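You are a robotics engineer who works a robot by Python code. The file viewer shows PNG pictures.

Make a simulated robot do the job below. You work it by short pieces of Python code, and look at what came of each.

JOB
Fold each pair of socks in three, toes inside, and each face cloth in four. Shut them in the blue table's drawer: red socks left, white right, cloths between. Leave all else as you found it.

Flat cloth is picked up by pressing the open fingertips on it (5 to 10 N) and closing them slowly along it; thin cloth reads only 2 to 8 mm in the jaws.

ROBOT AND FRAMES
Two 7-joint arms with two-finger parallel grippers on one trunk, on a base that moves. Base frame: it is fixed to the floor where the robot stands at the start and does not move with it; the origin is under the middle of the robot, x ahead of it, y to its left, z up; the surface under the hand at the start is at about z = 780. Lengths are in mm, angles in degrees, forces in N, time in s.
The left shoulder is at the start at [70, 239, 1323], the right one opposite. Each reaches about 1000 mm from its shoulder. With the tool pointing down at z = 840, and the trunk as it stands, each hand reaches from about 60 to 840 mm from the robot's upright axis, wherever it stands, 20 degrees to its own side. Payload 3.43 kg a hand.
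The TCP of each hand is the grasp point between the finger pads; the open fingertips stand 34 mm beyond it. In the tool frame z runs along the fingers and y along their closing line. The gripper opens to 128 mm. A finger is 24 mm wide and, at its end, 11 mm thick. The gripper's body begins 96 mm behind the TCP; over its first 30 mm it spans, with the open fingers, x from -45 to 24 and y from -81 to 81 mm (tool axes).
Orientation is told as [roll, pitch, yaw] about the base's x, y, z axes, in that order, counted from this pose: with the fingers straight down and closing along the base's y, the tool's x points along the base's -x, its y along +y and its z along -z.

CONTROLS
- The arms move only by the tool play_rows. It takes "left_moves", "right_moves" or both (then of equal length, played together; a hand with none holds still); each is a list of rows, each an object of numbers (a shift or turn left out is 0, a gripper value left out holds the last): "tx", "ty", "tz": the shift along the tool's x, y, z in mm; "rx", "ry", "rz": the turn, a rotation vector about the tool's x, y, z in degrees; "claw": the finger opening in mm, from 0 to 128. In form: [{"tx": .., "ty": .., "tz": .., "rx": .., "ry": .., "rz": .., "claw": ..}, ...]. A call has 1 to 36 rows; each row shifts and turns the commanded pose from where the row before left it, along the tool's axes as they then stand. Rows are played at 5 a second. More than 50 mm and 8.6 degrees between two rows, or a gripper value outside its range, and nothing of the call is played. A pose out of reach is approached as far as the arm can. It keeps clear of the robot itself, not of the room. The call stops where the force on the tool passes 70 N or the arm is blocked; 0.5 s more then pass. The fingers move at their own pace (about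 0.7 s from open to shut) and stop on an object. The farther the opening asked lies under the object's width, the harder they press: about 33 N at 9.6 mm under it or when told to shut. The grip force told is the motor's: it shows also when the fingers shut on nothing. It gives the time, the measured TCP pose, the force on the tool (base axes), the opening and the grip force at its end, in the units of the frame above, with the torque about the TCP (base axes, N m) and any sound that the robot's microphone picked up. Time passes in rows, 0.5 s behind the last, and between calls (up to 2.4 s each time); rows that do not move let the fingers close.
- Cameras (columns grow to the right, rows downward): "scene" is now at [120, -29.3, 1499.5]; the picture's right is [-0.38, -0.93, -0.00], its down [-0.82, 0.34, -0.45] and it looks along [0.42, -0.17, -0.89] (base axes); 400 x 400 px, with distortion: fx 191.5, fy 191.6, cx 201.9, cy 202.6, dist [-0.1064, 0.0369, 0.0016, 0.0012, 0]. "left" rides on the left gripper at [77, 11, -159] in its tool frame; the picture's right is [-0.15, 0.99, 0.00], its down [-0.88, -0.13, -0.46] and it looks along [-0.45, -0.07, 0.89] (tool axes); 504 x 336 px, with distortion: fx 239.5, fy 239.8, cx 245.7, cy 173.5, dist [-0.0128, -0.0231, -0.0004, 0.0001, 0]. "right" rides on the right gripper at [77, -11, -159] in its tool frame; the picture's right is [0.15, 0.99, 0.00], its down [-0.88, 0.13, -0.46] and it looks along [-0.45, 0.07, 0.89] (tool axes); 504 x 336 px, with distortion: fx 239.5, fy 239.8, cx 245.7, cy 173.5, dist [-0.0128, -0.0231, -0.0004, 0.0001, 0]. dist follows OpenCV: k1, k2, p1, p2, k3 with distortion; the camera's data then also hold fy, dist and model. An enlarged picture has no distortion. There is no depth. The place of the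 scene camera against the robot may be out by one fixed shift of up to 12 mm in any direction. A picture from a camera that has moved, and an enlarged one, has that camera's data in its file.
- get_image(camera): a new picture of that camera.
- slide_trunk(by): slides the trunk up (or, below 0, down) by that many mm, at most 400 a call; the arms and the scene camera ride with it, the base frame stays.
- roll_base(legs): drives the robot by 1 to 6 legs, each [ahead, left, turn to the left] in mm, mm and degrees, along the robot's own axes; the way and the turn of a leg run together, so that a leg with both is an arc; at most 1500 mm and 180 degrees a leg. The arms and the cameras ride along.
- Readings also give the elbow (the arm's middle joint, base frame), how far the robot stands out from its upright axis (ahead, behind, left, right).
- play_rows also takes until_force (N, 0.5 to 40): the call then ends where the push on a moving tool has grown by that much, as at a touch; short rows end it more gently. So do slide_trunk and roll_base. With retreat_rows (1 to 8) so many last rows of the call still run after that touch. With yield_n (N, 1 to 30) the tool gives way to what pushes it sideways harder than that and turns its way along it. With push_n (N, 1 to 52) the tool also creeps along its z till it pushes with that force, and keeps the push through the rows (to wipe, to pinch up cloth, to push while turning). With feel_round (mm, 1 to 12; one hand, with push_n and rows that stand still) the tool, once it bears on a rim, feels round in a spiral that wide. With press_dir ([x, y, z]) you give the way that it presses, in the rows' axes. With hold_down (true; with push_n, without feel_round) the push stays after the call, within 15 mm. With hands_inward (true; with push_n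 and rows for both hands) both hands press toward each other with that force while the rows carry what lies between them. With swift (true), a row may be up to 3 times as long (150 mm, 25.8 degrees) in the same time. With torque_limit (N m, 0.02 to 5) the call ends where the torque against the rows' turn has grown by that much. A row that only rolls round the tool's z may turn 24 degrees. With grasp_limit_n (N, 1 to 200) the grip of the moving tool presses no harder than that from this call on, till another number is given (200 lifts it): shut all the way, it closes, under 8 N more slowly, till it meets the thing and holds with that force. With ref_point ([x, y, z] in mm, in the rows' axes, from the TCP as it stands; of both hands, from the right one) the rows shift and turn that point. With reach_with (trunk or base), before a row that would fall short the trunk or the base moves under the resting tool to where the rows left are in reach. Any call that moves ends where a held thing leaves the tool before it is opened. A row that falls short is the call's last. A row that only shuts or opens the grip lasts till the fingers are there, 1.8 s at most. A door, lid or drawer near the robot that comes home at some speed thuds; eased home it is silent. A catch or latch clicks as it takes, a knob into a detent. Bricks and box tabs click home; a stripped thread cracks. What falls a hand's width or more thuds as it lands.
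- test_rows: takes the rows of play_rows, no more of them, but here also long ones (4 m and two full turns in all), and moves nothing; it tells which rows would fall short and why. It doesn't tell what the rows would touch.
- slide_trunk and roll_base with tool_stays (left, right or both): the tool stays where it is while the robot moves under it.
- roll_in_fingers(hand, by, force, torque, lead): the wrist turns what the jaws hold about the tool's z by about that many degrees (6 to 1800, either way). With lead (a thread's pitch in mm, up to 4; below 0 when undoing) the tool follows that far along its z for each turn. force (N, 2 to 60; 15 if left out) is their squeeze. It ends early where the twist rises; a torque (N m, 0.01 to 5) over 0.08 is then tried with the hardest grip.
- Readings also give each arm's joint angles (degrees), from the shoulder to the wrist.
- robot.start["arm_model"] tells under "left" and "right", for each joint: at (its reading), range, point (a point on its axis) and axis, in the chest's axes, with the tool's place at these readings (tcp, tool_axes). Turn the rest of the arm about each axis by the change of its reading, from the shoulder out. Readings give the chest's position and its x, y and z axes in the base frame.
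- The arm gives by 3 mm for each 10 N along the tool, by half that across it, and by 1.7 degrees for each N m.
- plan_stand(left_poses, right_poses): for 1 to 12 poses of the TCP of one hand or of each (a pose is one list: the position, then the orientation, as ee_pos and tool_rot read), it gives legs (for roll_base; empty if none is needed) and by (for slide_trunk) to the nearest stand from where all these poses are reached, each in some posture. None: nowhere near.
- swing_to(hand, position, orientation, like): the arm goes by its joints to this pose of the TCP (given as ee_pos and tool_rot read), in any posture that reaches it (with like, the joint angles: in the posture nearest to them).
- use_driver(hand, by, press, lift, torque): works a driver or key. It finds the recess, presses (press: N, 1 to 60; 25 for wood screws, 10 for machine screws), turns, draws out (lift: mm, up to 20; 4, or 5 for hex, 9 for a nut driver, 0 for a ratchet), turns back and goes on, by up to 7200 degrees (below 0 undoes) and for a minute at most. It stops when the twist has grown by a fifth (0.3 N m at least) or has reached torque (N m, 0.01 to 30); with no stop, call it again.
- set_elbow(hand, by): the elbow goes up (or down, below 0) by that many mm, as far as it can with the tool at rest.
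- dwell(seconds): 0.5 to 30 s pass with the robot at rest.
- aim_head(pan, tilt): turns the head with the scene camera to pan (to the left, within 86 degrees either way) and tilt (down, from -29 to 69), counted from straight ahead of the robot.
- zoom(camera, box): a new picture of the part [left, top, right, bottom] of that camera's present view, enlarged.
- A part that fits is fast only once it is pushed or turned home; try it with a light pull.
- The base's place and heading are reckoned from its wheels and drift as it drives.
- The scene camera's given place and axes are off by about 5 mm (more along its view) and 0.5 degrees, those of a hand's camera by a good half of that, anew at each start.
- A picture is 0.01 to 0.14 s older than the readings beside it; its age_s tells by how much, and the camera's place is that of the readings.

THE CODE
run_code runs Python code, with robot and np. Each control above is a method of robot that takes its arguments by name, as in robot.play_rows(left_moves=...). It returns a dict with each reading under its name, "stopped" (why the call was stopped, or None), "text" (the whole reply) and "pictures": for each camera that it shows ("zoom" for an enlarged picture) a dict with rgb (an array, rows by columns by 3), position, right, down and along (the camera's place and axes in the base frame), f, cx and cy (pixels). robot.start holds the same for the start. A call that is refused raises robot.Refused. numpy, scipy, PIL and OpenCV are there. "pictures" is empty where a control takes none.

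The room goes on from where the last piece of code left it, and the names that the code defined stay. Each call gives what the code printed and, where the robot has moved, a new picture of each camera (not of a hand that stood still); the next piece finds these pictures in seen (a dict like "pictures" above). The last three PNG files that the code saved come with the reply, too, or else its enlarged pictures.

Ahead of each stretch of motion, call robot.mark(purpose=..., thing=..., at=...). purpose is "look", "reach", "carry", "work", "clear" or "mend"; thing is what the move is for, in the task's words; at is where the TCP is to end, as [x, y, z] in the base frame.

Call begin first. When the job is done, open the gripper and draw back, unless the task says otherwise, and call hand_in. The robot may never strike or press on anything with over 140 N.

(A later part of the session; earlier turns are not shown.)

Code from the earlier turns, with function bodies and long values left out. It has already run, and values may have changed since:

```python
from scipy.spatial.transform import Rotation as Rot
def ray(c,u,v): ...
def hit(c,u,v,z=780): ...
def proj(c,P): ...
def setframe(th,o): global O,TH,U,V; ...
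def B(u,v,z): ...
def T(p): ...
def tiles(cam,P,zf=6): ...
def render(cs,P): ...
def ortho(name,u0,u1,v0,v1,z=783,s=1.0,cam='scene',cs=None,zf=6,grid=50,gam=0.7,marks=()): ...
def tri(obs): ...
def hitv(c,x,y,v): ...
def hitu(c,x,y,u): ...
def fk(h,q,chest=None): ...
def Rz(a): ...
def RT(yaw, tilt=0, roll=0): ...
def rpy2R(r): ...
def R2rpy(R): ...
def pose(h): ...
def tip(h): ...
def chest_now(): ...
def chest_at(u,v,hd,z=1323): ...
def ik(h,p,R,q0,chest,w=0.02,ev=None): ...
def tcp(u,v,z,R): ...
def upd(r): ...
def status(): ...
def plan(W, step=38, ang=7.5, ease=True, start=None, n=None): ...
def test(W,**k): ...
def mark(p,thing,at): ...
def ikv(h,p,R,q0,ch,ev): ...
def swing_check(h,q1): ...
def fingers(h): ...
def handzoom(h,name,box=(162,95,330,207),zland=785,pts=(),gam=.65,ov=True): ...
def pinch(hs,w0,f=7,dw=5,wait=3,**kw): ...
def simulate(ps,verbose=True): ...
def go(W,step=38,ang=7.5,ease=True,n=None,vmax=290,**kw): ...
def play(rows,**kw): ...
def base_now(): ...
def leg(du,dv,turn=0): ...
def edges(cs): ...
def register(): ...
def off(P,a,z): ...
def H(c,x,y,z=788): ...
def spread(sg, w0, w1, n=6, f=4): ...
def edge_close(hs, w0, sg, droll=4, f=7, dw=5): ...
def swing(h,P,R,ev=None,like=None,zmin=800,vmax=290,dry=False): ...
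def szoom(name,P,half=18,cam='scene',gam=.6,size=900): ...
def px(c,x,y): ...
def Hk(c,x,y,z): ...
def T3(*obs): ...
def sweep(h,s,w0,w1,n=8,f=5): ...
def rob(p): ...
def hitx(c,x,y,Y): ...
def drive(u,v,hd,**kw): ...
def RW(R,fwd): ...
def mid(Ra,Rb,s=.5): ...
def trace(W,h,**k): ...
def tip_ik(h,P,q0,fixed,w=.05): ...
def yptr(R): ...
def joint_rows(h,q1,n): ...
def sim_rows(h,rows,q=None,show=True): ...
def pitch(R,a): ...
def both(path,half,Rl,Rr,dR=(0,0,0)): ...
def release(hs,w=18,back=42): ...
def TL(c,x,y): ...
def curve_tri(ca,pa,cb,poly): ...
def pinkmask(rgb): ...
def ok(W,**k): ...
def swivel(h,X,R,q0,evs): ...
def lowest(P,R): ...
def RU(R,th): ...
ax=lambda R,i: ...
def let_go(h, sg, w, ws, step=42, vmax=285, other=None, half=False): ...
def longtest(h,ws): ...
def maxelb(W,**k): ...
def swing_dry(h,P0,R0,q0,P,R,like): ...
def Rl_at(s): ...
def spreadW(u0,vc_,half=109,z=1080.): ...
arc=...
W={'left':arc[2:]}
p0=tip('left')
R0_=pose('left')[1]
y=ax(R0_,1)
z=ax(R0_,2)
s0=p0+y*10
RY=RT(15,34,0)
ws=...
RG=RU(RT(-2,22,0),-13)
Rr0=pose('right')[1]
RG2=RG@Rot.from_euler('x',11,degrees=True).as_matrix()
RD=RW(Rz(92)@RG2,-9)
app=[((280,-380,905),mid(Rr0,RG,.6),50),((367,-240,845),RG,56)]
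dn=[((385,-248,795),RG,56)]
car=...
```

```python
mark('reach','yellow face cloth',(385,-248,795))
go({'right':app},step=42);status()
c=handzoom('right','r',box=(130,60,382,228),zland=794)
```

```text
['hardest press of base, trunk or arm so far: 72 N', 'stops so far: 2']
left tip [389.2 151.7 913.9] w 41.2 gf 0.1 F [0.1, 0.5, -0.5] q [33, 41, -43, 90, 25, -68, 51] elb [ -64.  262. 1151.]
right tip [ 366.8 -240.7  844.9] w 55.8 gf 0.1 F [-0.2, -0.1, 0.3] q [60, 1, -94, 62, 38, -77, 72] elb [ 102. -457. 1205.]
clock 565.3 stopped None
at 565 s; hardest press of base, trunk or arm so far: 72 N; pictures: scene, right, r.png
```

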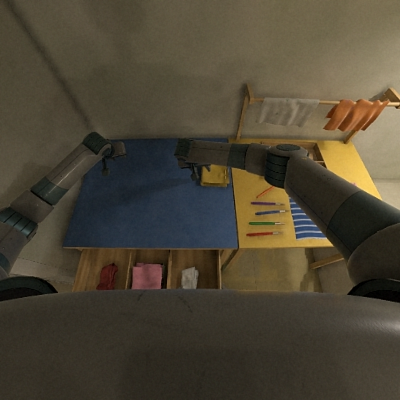

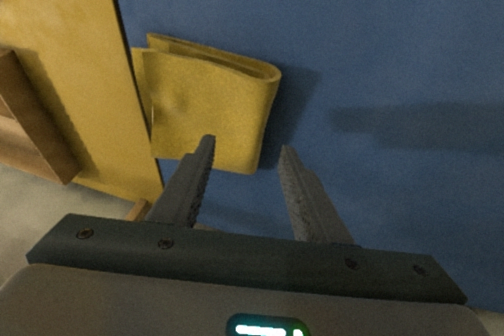

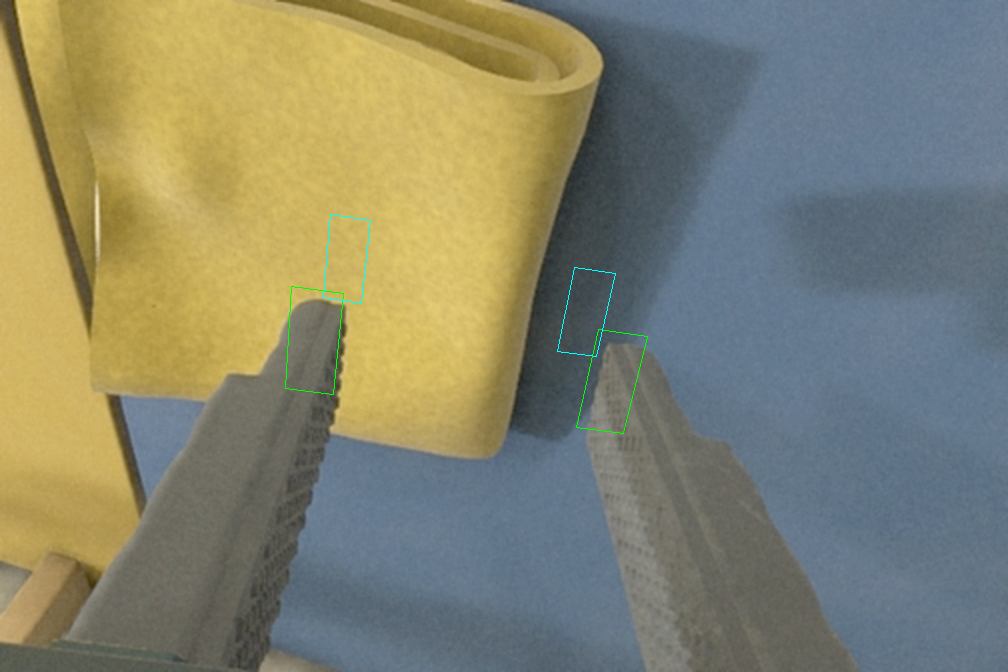

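```python
e=H(c,538,280,797);print(e)
vt=e[1]-40+27.3
go({'right':[((380,vt,795),RG,56)]},step=30);status()
play({'right':[{},{},{}]},push_n=6);status()
edge_close(['right'],56,{'right':1},droll=11,f=6);status()
c=handzoom('right','r',box=(130,40,382,208),ov=False)
```

```text
[ 377.1 -233.2  797. ]
['hardest press of base, trunk or arm so far: 72 N', 'stops so far: 2']
left tip [389.3 151.6 913.9] w 41.2 gf 0.1 F [-0.4, 0.6, -0.4] q [33, 41, -43, 90, 25, -68, 51] elb [ -64.  262. 1151.]
right tip [ 380.5 -245.4  795.3] w 56.0 gf 0.0 F [-0.3, 0.4, 0.5] q [56, -2, -94, 49, 37, -68, 68] elb [  86. -429. 1185.]
clock 567.2 stopped None
['hardest press of base, trunk or arm so far: 72 N', 'stops so far: 2']
left tip [389.2 151.8 913.9] w 41.2 gf 0.1 F [0.0, 0.4, -0.8] q [33, 41, -43, 90, 25, -68, 51] elb [ -64.  262. 1151.]
right tip [ 380.9 -245.9  793.2] w 56.0 gf 0.3 F [-0.5, 0.7, 1.8] q [56, -2, -94, 48, 37, -68, 67] elb [  86. -428. 1184.]
clock 568.1 stopped None
['hardest press of base, trunk or arm so far: 72 N', 'stops so far: 2']
left tip [389.  151.8 914.2] w 41.2 gf 0.0 F [-0.2, 0.6, -0.4] q [33, 41, -43, 90, 25, -68, 51] elb [ -64.  262. 1151.]
right tip [ 382.4 -270.7  796.6] w 8.4 gf 33.2 F [1.0, 2.3, 5.8] q [56, -9, -96, 37, 34, -74, 67] elb [  77. -383. 1185.]
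clock 571.5 stopped None
at 572 s; hardest press of base, trunk or arm so far: 72 N; pictures: scene, right, r.png
```

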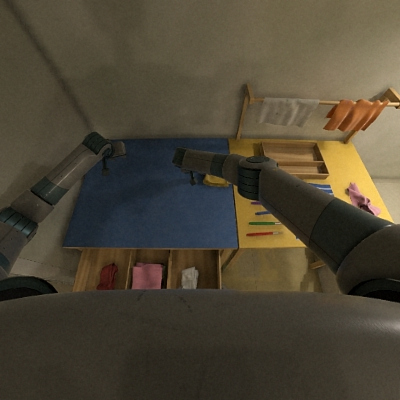

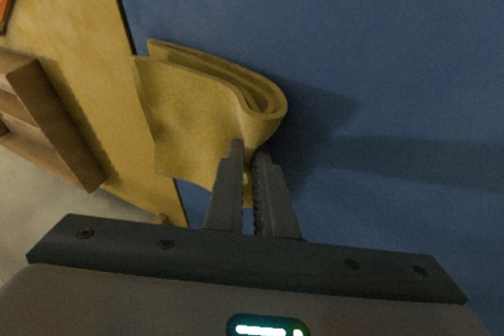

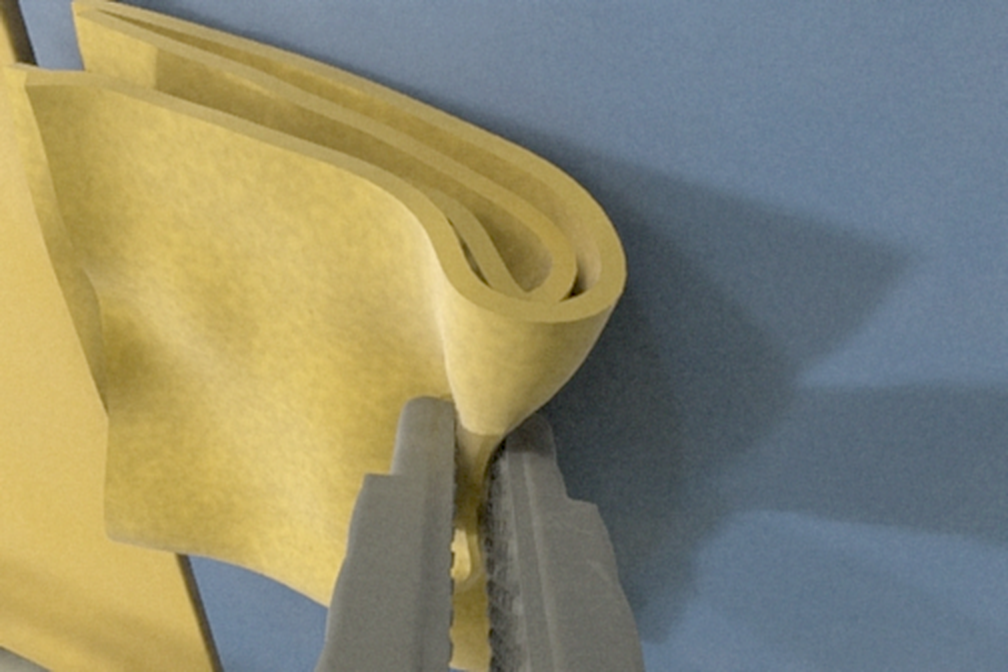

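```python
RG2=pose('right')[1];RD=RW(Rz(92)@RG2,-9);RDa=RU(RD,-4);print(ax(RD,2),ax(RD,1))
car=[((368,-286,855),mid(RG2,RD,.08)),((290,-255,925),mid(RG2,RD,.3)),((90,-120,940),mid(RG2,RD,.75)),((-46,-12,922),RDa),((-46,-1,852),RDa)]
W={'right':car};simulate(plan(W,step=36)[1]);assert ok(W,step=36)=='every row is in reach'
mark('carry','yellow face cloth',(-155,0,725))
go(W,step=36);status()
for i in range(3): robot.get_image(camera='right')
c=handzoom('right','r',box=(90,20,420,240),ov=False)
c1=szoom('z1',(-60,0,740),half=30)
```

```text
[ 0.24989802  0.37707783 -0.89183143] [-0.96803847  0.07706049 -0.23866965]
 sim right err 0.0 elbow v max -363 min z 1174 end [  65. -363. 1174.] q [55, -11, -119, 104, 28, -76, 43]
['hardest press of base, trunk or arm so far: 72 N', 'stops so far: 2']
left tip [389.3 151.8 914.1] w 41.2 gf 0.0 F [0.7, 1.7, -0.9] q [33, 41, -43, 90, 25, -69, 51] elb [ -63.  262. 1151.]
right tip [-47.   -2.2 851.1] w 8.0 gf 32.9 F [-0.1, -1.2, -0.3] q [55, -12, -119, 104, 28, -76, 43] elb [  62. -366. 1172.]
clock 576.2 stopped None
at 577 s; hardest press of base, trunk or arm so far: 72 N; pictures: scene, right, r.png, z1.png
```

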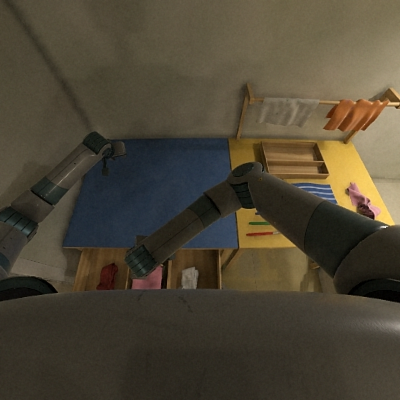

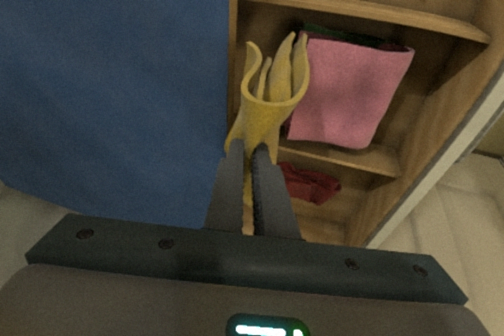

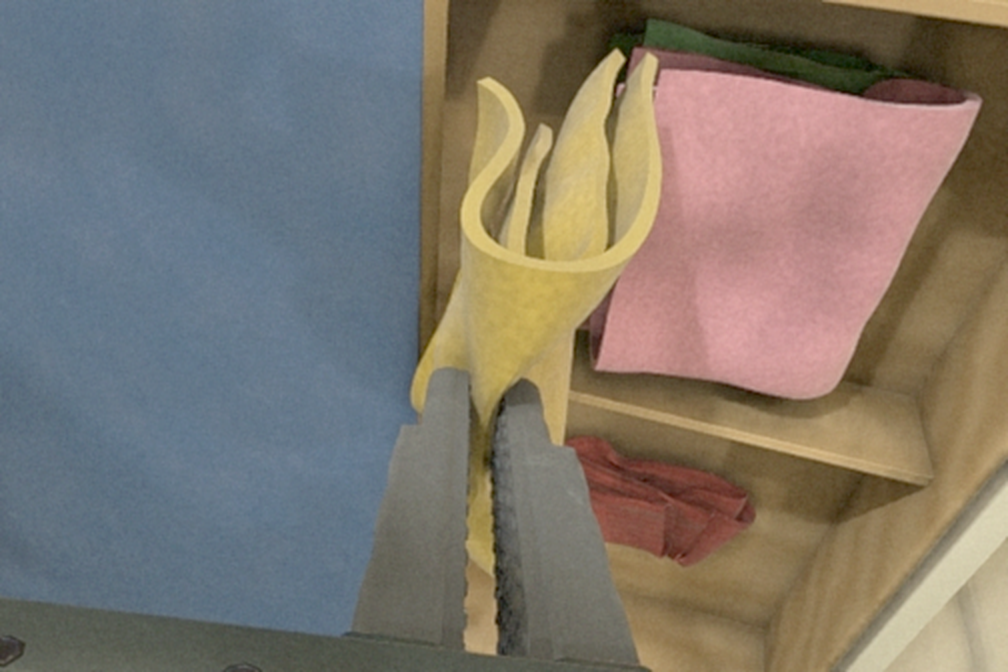

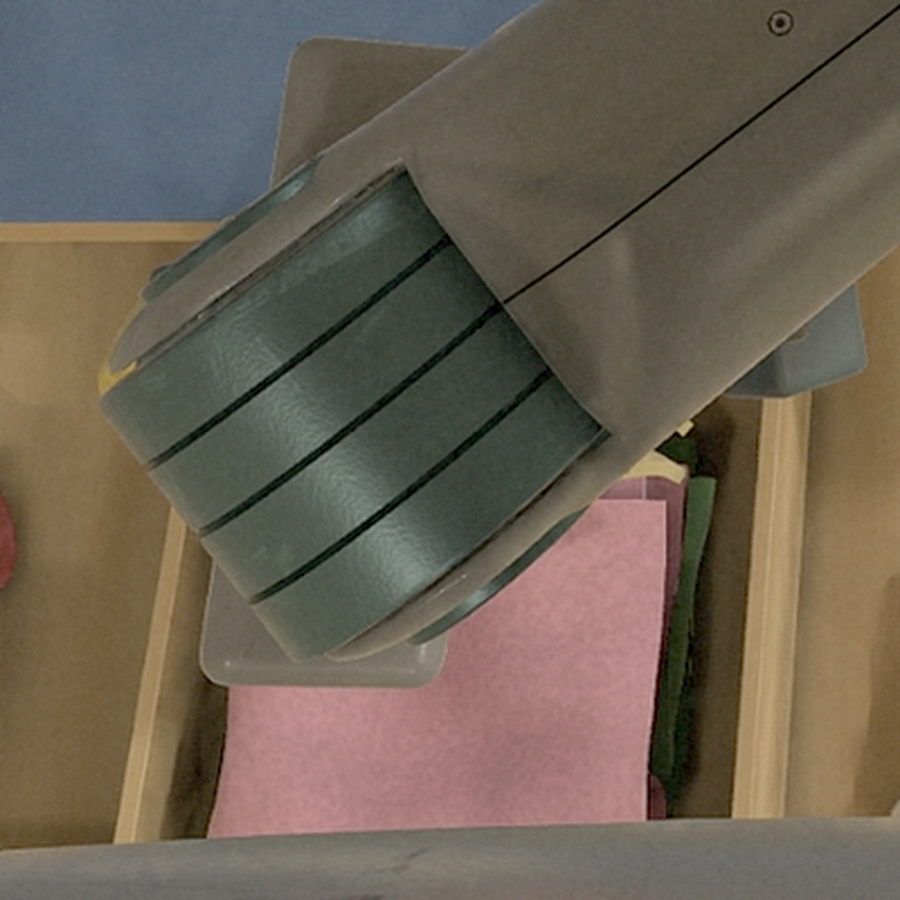

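```python
print(T3(TL(c,649,56),(c1,686,474)),T3(TL(c,618,52),(c1,690,428)))
for xy in [(649,56),(618,52),(543,126),(484,80),(414,400)]: print(xy,[H(c,*xy,z).tolist() for z in (720,740,770)])
```

```text
(array([-67.2, -66.1, 720.2]), array([0.4, 0.4])) (array([-58.1, -71.3, 745. ]), array([0.8, 0.8]))
(649, 56) [[-67.3, -66.4, 720.0], [-68.4, -71.3, 740.0], [-69.9, -78.5, 770.0]]
(618, 52) [[-56.2, -66.0, 720.0], [-58.0, -70.9, 740.0], [-60.7, -78.1, 770.0]]
(543, 126) [[-33.0, -36.4, 720.0], [-36.4, -43.3, 740.0], [-41.6, -53.7, 770.0]]
(484, 80) [[-7.5, -48.9, 720.0], [-12.7, -54.9, 740.0], [-20.5, -64.0, 770.0]]
(414, 400) [[17.6, 120.2, 720.0], [10.7, 102.4, 740.0], [0.2, 75.7, 770.0]]
at 577 s; hardest press of base, trunk or arm so far: 72 N; pictures: none, as the robot has not moved
```

```python
W={'right':[((-54,0,836),RDa),((-80,0,821),RDa),((-105,0,807),RDa),((-124,1,786),RDa)]}
assert ok(W,step=17)=='every row is in reach'
go(W,step=17);status()
c=handzoom('right','r',box=(90,20,420,240),ov=False)
```

```text
['hardest press of base, trunk or arm so far: 72 N', 'stops so far: 2']
left tip [389.1 151.5 914. ] w 41.2 gf 0.2 F [0.2, 0.7, -0.6] q [33, 41, -43, 90, 25, -68, 51] elb [ -63.  262. 1150.]
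right tip [-124.3    1.1  785.9] w 8.0 gf 33.8 F [0.5, -1.3, -0.2] q [39, -11, -120, 98, 15, -79, 39] elb [ -21. -372. 1087.]
clock 579.4 stopped None
at 580 s; hardest press of base, trunk or arm so far: 72 N; pictures: scene, right, r.png
```

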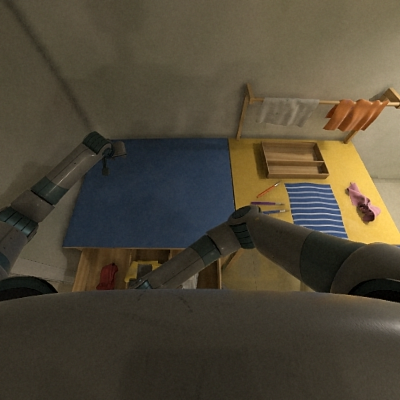

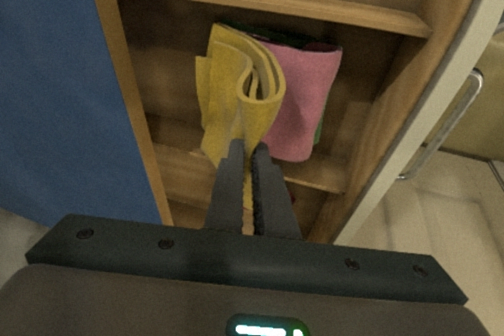

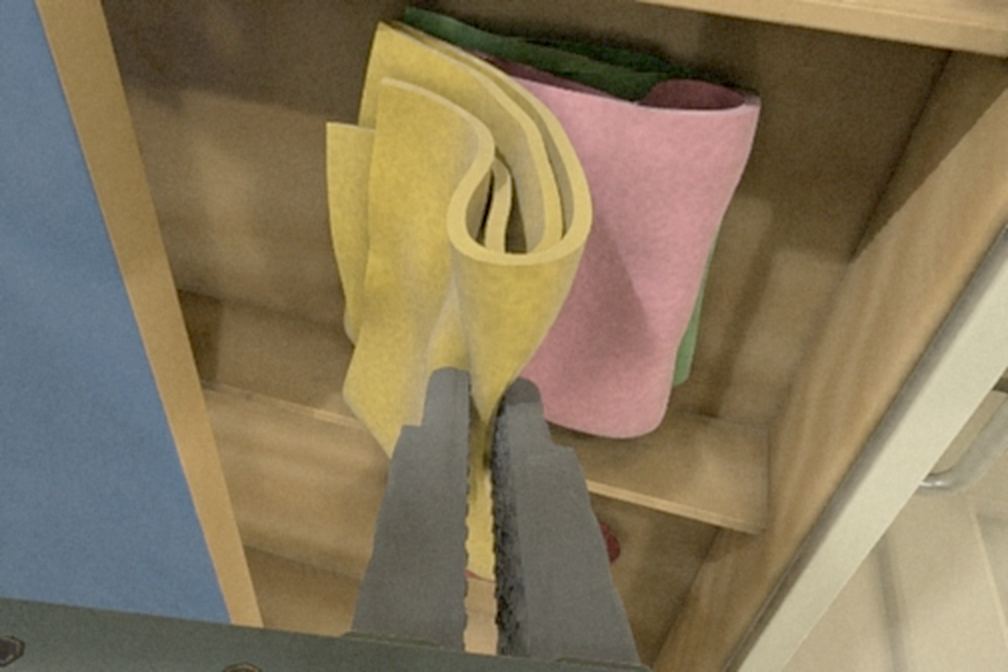

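```python
W={'right':[((-143,1,753),mid(RDa,RD,.5)),((-157,1,722),RD)]}
assert ok(W,step=20)=='every row is in reach'
go(W,step=20);status()
c=handzoom('right','r0',box=(90,20,420,240),ov=False)
mark('clear','yellow face cloth',(-175,-40,815))
p0=tip('right');z=ax(RD,2)
let_go('right',0,27,[(p0-z*22,None,27),(p0-z*60+[3,0,0],None,28),((-176,-40,818),RD,30)],step=30,half=True);status()
c=handzoom('right','r',box=(120,30,420,230),ov=False)
c1=szoom('z1',(-110,0,720),half=22)
```

```text
['hardest press of base, trunk or arm so far: 72 N', 'stops so far: 2']
left tip [389.3 151.6 913.9] w 41.2 gf 0.1 F [0.7, 0.8, -0.4] q [33, 41, -43, 90, 25, -68, 51] elb [ -63.  262. 1150.]
right tip [-157.1    1.1  722.2] w 8.0 gf 33.3 F [-0.4, -1.6, 1.4] q [30, -8, -121, 89, 4, -70, 39] elb [ -75. -392. 1047.]
clock 581.2 stopped None
['hardest press of base, trunk or arm so far: 72 N', 'stops so far: 2']
left tip [389.2 151.9 913.9] w 41.2 gf 0.1 F [0.4, 0.7, 0.0] q [33, 41, -43, 90, 25, -68, 51] elb [ -63.  262. 1150.]
right tip [-175.7  -40.3  818. ] w 30.0 gf 0.0 F [-0.3, -1.3, -0.8] q [34, -4, -120, 111, 5, -87, 40] elb [ -48. -418. 1058.]
clock 583.6 stopped None
at 584 s; hardest press of base, trunk or arm so far: 72 N; pictures: scene, right, r0.png, r.png, z1.png
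```

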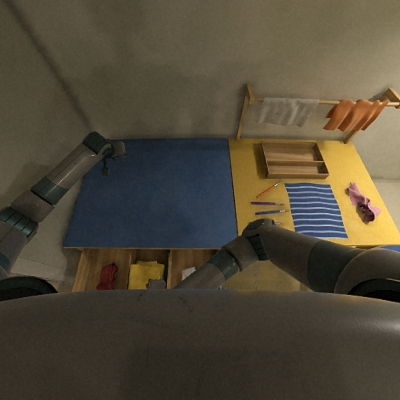

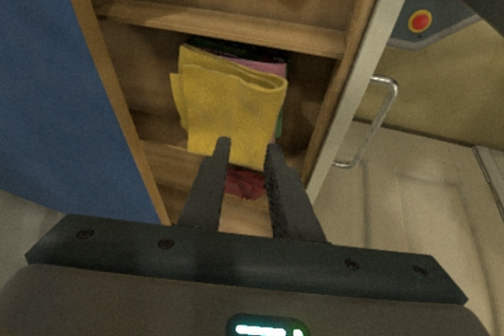

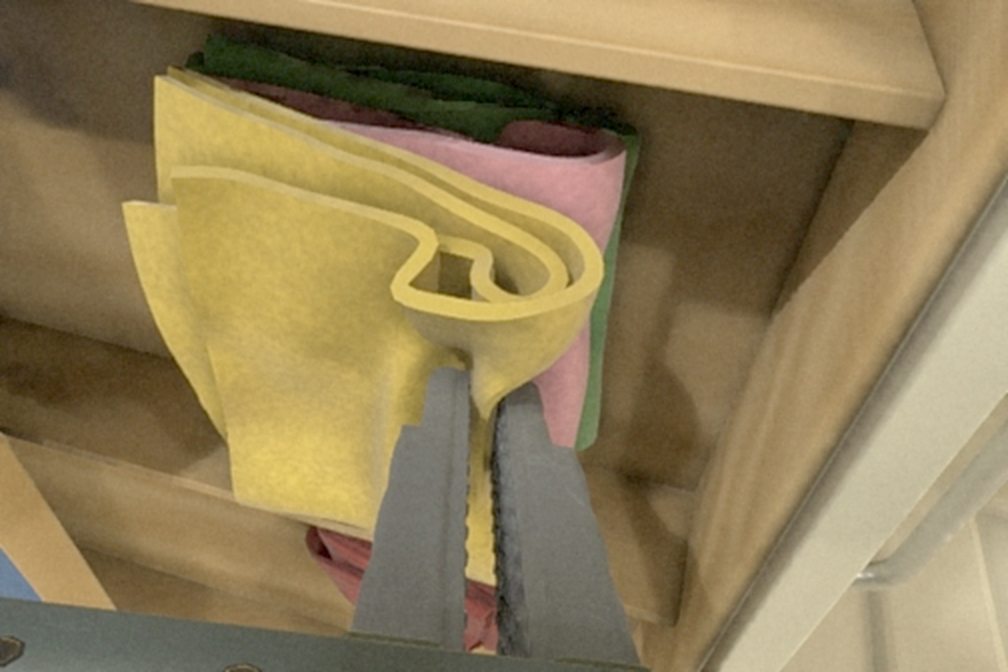

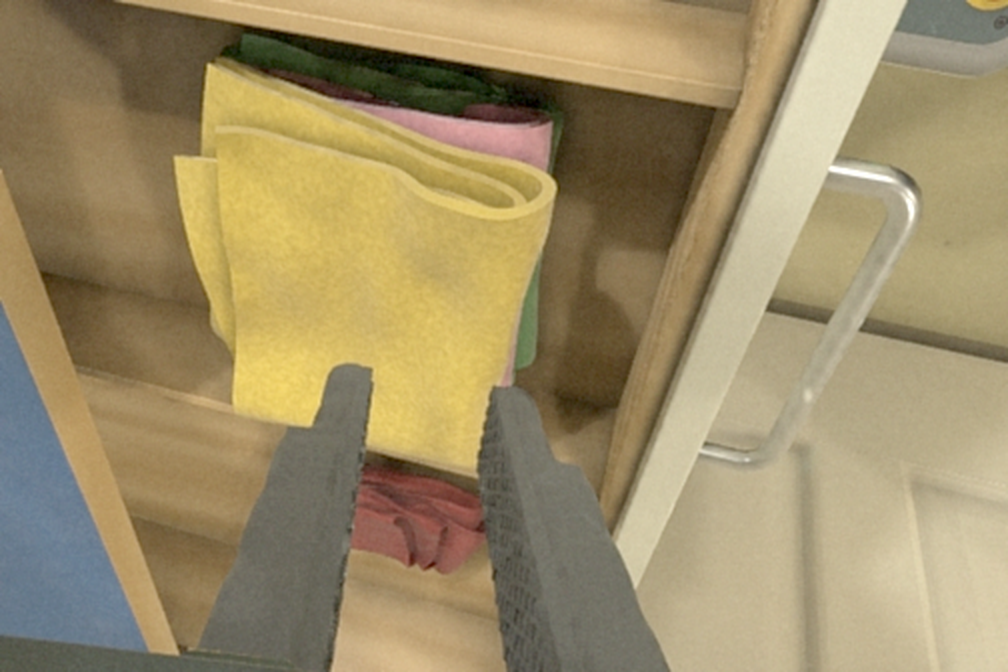

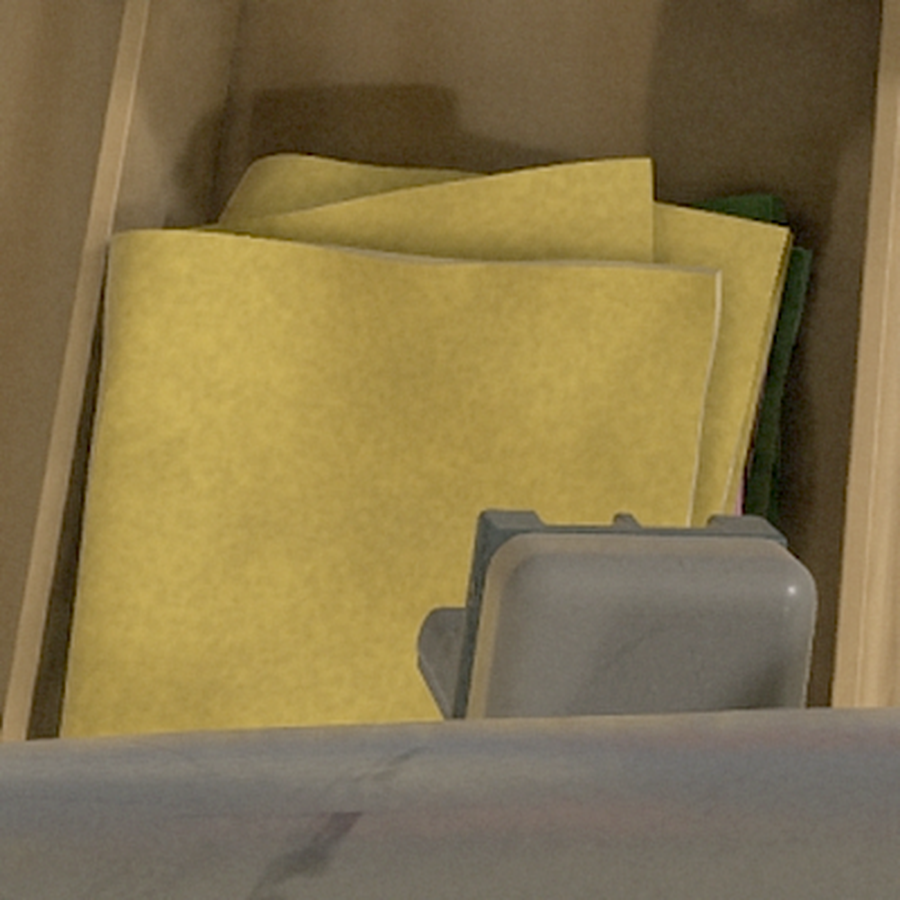

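```python
for n,a,b in [('c3',(175,157),(651,158)),('c2',(208,65),(788,228)),('c4',(216,131),(718,273)),('c1',(219,58),(793,234)),('rearL',(233,410),(112,238)),('green',(243,36),(811,251))]:
    print(n,T3(TL(c,*a),(c1,*b)))
for xy in [(510,218),(553,185),(480,155),(476,465)]: print(xy,[H(c,*xy,z).tolist() for z in (715,730,745)])
cs,_=ortho('o1',-260,20,-130,130,s=3,z=722,cam='right',grid=20,zf=3)
```

```text
c3 (array([-47.2, -35.6, 716.1]), array([0.3, 0.3]))
c2 (array([-61.3, -67.7, 706.6]), array([0.6, 0.6]))
c4 (array([-75.2, -57.4, 731.2]), array([0.6, 0.6]))
c1 (array([-61.3, -67.3, 698.4]), array([0.5, 0.5]))
rearL (array([-65.5,  80.8, 731. ]), array([2.8, 2.8]))
green (array([-62.1, -68.6, 679.5]), array([0.6, 0.6]))
(510, 218) [[-177.5, -40.1, 715.0], [-179.5, -48.8, 730.0], [-181.5, -57.5, 745.0]]
(553, 185) [[-190.1, -55.2, 715.0], [-191.3, -63.0, 730.0], [-192.5, -70.8, 745.0]]
(480, 155) [[-164.0, -60.3, 715.0], [-166.8, -67.8, 730.0], [-169.6, -75.3, 745.0]]
(476, 465) [[-180.9, 90.1, 715.0], [-182.7, 73.6, 730.0], [-184.5, 57.0, 745.0]]
at 584 s; hardest press of base, trunk or arm so far: 72 N; pictures: o1.png
```

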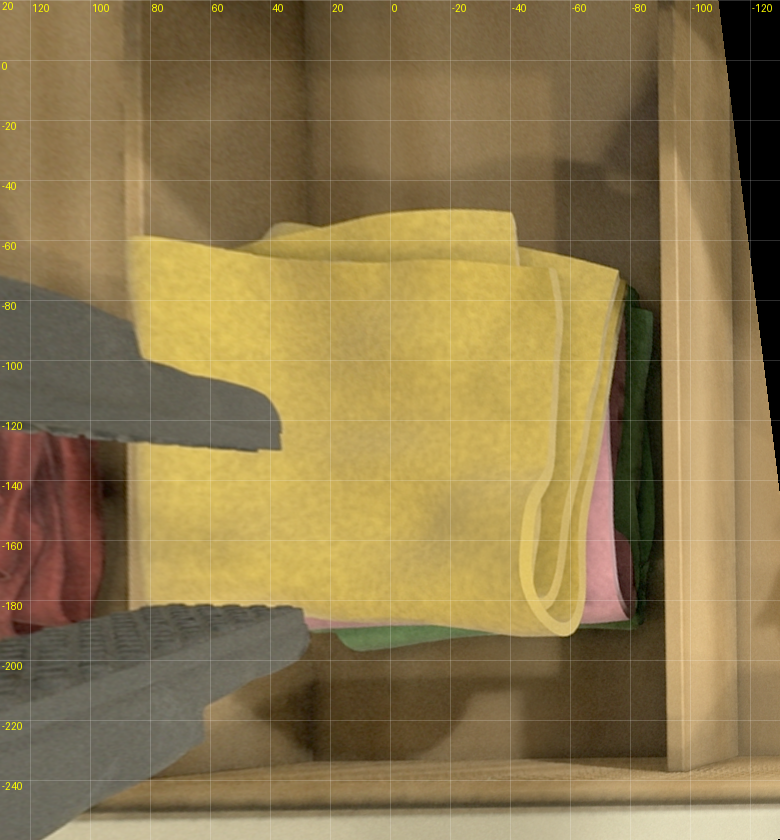

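```python
ca=szoom('z1',(-75,-45,715),half=9,gam=.8)
cb=szoom('z2',(-80,-45,715),half=34,cam='right',gam=.9)
cc=szoom('z3',(-80,65,720),half=9,gam=.8)
```

```text
at 584 s; hardest press of base, trunk or arm so far: 72 N; pictures: z1.png, z2.png, z3.png
```

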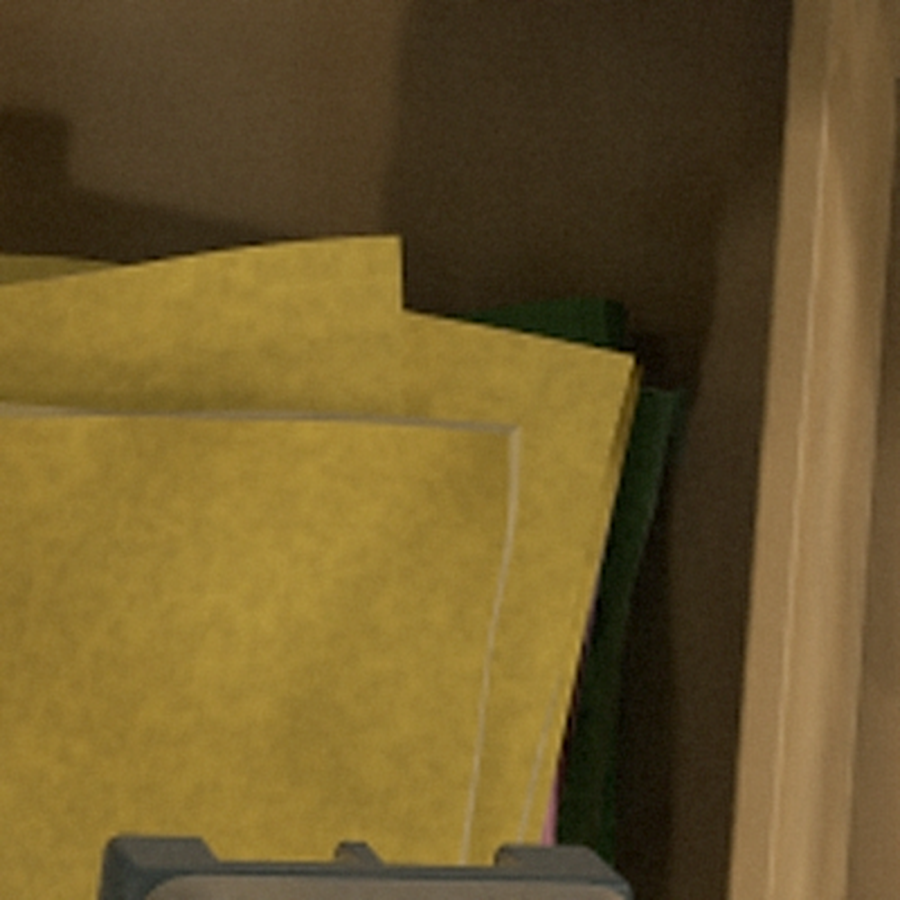

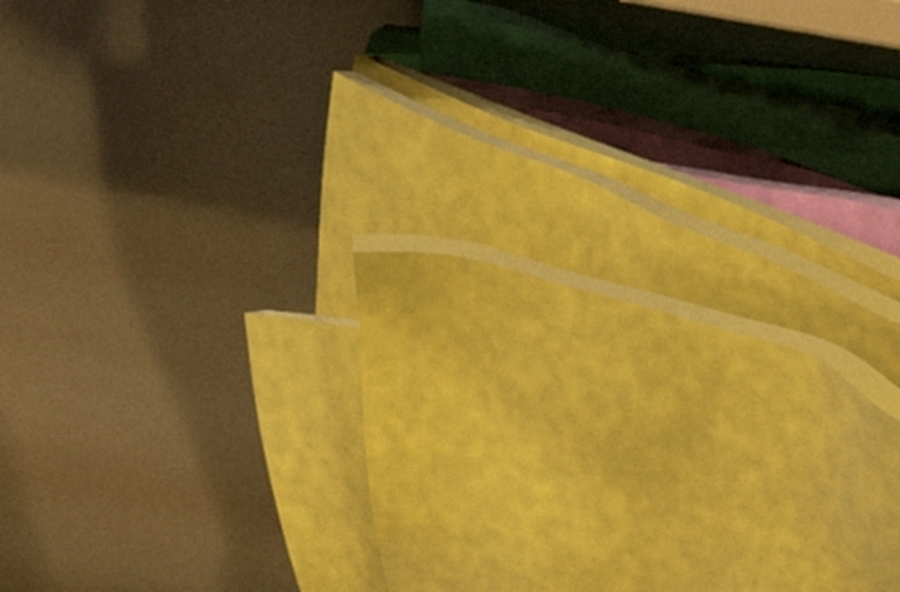

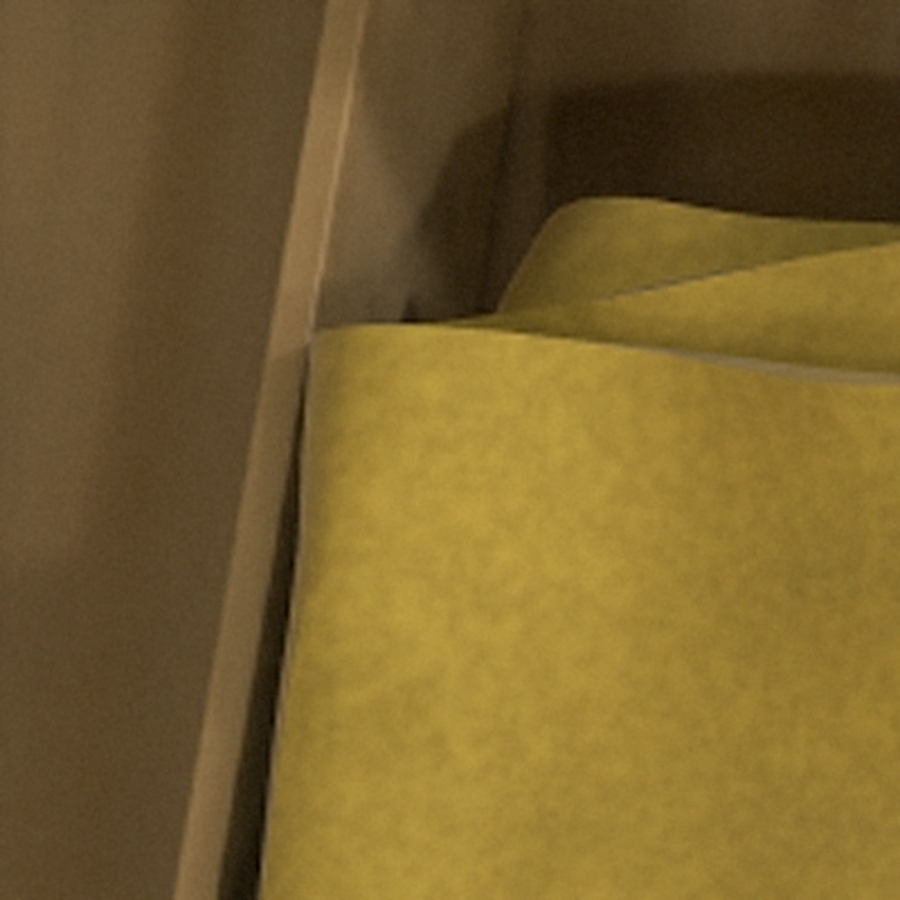

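```python
print('start stand',T([0,0,0]).round(),'now',np.round(base_now(),1))
cr=robot.get_image(camera='right')['pictures']['right']
cb=szoom('z2',(-300,0,700),half=70,cam='right',gam=.9)
for xy in [(400,200)]: pass
print(proj(cb,B(-300,-62,700))*cb['k'],proj(cb,B(-300,62,700))*cb['k'])
```

```text
start stand [-474.  -19.    0.] now [-339.5 -239.7    0.1]
[537.20120802 118.06038643] [350.67085177 437.44946524]
at 584 s; hardest press of base, trunk or arm so far: 72 N; pictures: z2.png
```

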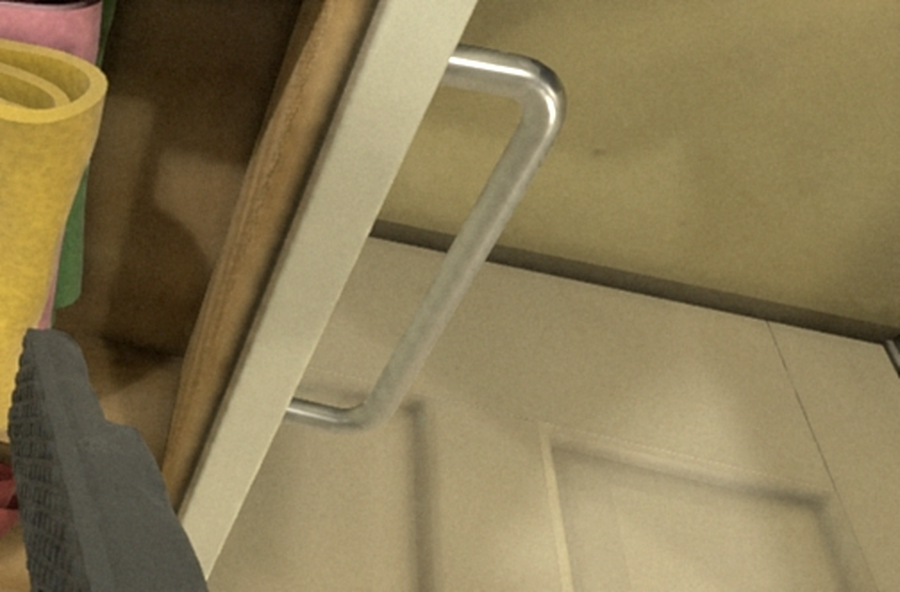

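```python
mark('reach','drawer',tip('right')+[-130,-15,0])
r=upd(robot.roll_base(legs=[[-130,-15,0]]));print(r['stopped'],[l for l in r['text'].split('\n') if not l.startswith(('left_','right_','chest','head','trunk'))])
register();status();print(base_now())
cs,_=ortho('o1',-340,30,-340,340,s=1.5,z=700,grid=50)
cb=szoom('z2',(-300,0,700),half=70,cam='right',gam=.9)
c1=szoom('z1',(-110,0,720),half=20)
```

```text
None ['clock: 585.9', 'robot x, y, heading: [-76.2, -225.4, -20.5]', 'stands out: [740.0, 300.0, 590.0, 300.0]', 'hardest press of base, trunk or arm so far: 72 N', 'stops so far: 2']
reg du,dv,dth 0.4 -0.1 0.08 50 41 [ 0.15 -0.01]
left tip [260.9 137.4 914.1] w 41.2 gf 0.2 F [0.4, 1.2, 0.0] q [33, 41, -43, 90, 25, -68, 51] elb [-191.  247. 1150.]
right tip [-303.8  -54.7  817.6] w 30.0 gf 0.1 F [-0.1, -1.7, 0.0] q [34, -5, -120, 111, 5, -87, 40] elb [-175. -432. 1058.]
clock 585.9 stopped None
(np.float64(-466.8168011669183), np.float64(-256.33187858578856), np.float64(0.0474553119689638))
at 586 s; hardest press of base, trunk or arm so far: 72 N; pictures: scene, right, left, o1.png, z2.png, z1.png
```

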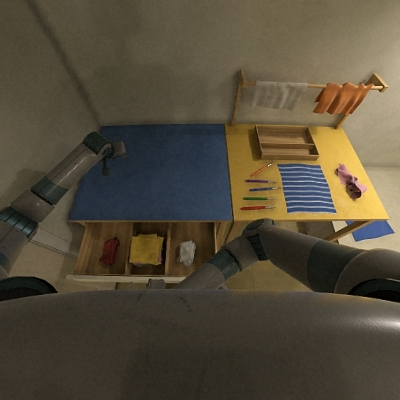

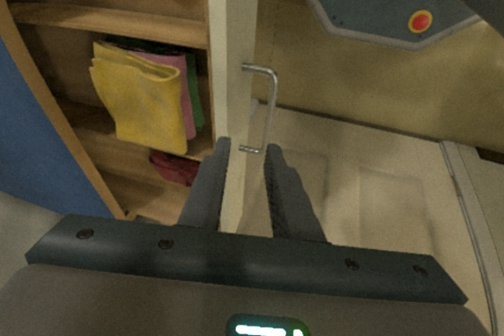

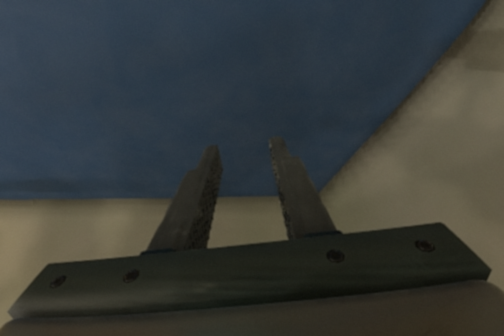

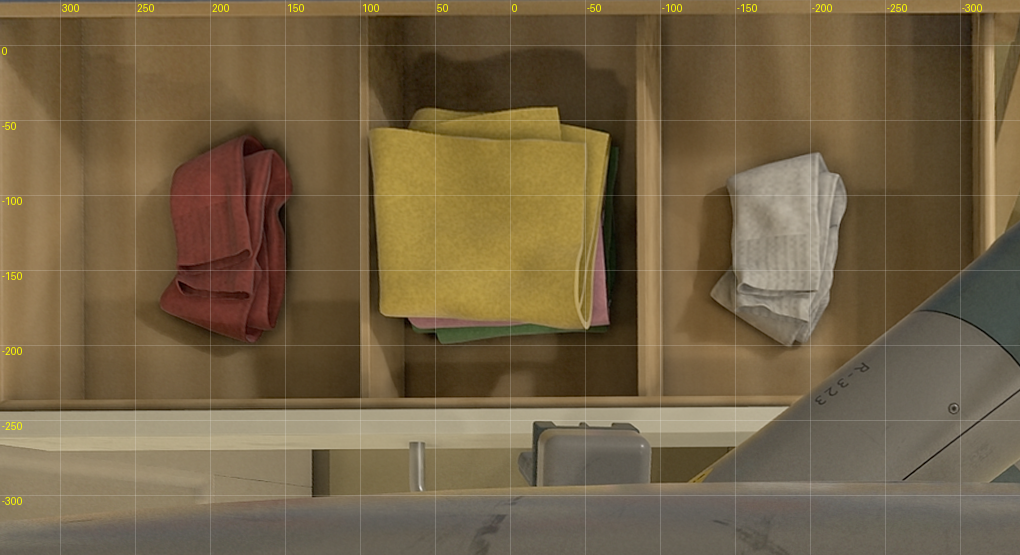

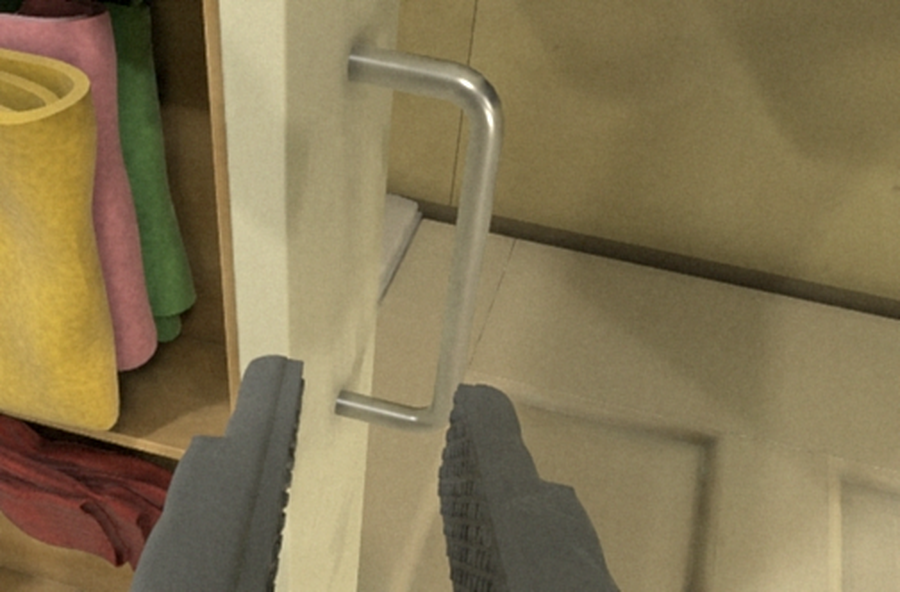

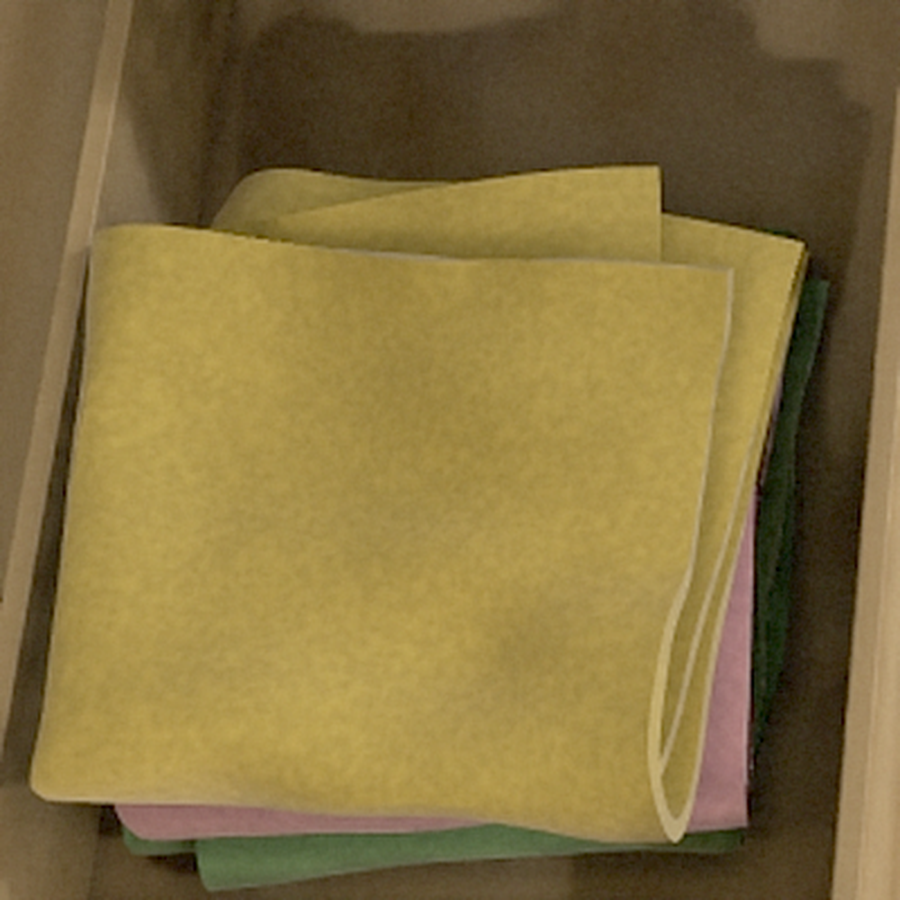

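```python
print('loop top',curve_tri(cb,(15,122),c1,[(690,580),(665,640),(652,720),(658,790),(672,838)]))
print('front left',T3((cb,112,425),(c1,38,792)))
print('handle',Hk(cb,485,115,700),Hk(cb,442,418,700))
RC=RW(RT(90,14,0),20)
Wc=[((-330,-25,745),RC,12),((-324,-5,683),RC,0),((-200,-5,683),RC,0),((-48,-5,683),RC,0)]
trace({'right':Wc},'right',step=45);print(longtest('right',Wc))
```

```text
loop top (array([-178.8,  -53.9,  739.1]), np.float64(0.0), array([655., 755.]))
front left (array([-183.1,   75.5,  724.2]), array([0.4, 0.4]))
handle [-302.2  -63.4  700. ] [-304.4   51.8  700. ]
1 [  32   -7 -122  106    5  -87   39] 0.0 [-189. -412. 1054.]
2 [  29  -11 -124   97    5  -87   38] 0.0 [-213. -383. 1048.]
3 [  26  -14 -126   88    5  -84   37] 0.0 [-234. -362. 1045.]
4 [  24  -16 -127   78    4  -77   37] 0.0 [-252. -350. 1042.]
5 [  24  -16 -126   76    4  -75   36] 0.0 [-251. -348. 1043.]
6 [  26  -15 -125   76    6  -73   35] 0.0 [-232. -352. 1050.]
7 [  30  -14 -123   75    9  -70   33] 0.0 [-208. -357. 1059.]
8 [  33  -14 -121   73   11  -66   30] 0.0 [-187. -361. 1069.]
9 [  35  -13 -120   71   14  -63   28] 0.0 [-172. -363. 1078.]
10 [  38  -13 -118   68   17  -60   25] 0.0 [-158. -363. 1088.]
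11 [  40  -14 -117   65   20  -56   22] 0.0 [-146. -362. 1097.]
12 [  41  -14 -116   62   22  -53   20] 0.0 [-138. -359. 1104.]
13 [  42  -14 -116   60   24  -52   18] 0.0 [-135. -357. 1108.]
right hand would fall short: row 2, 3, 4 (row 2: the arm would meet the robot's body; short by 20.0 mm and 0.0 degrees; another posture of the arm reaches the last pose; with reach_with the robot looks for a place from which the rows are in reach)
at 586 s; hardest press of base, trunk or arm so far: 72 N; pictures: scene
```

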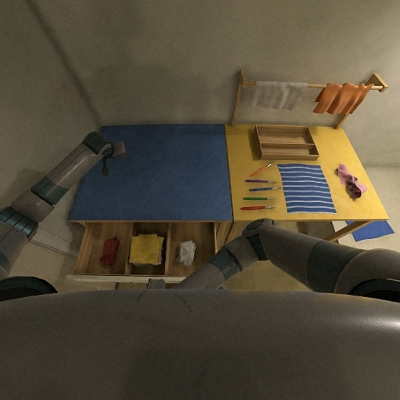

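```python
for tl_,ln,vv in [(28,16,-10),(28,16,-30),(35,15,-15),(24,14,-35)]:
    RC=RW(RT(90,tl_,0),ln)
    Wc=[((-332,vv-22,745),RC,12),((-324,vv,683),RC,0),((-200,vv,683),RC,0),((-48,vv,683),RC,0)]
    print(tl_,ln,vv,longtest('right',Wc)[:110]);simulate(plan({'right':Wc},step=45)[1])
```

```text
28 16 -10 every row is in reach
 sim right err 0.0 elbow v max -401 min z 1036 end [-101. -401. 1123.] q [47, -8, -124, 65, 19, -33, 31]
28 16 -30 every row is in reach
 sim right err 0.0 elbow v max -419 min z 1035 end [ -94. -419. 1125.] q [48, -6, -125, 68, 17, -33, 33]
35 15 -15 every row is in reach
 sim right err 0.0 elbow v max -420 min z 1033 end [ -95. -420. 1124.] q [48, -6, -127, 66, 8, -24, 43]
24 14 -35 every row is in reach
 sim right err 0.0 elbow v max -415 min z 1037 end [ -94. -415. 1126.] q [48, -6, -122, 68, 26, -37, 25]
at 586 s; hardest press of base, trunk or arm so far: 72 N; pictures: scene
```

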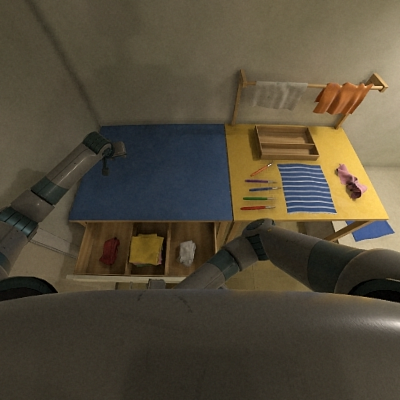

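```python
RC=RW(RT(90,28,0),16)
W={'right':[((-332,-36,750),RC,12),((-327,-8,681),RC,0)]};assert ok(W,step=34)=='every row is in reach'
mark('reach','drawer',(-327,-8,681))
go(W,step=34);status()
c=handzoom('right','r0',box=(130,60,382,228),ov=False)
```

```text
['hardest press of base, trunk or arm so far: 72 N', 'stops so far: 2']
left tip [261.1 137.4 913.8] w 41.2 gf 0.0 F [-0.2, 1.0, -0.7] q [33, 41, -43, 90, 25, -68, 51] elb [-191.  247. 1151.]
right tip [-326.9   -7.8  681.2] w 0.0 gf 24.5 F [-0.4, -1.9, -0.5] q [24, -7, -124, 82, -7, -61, 39] elb [-245. -416. 1027.]
clock 587.6 stopped None
at 588 s; hardest press of base, trunk or arm so far: 72 N; pictures: scene, right, r0.png
```

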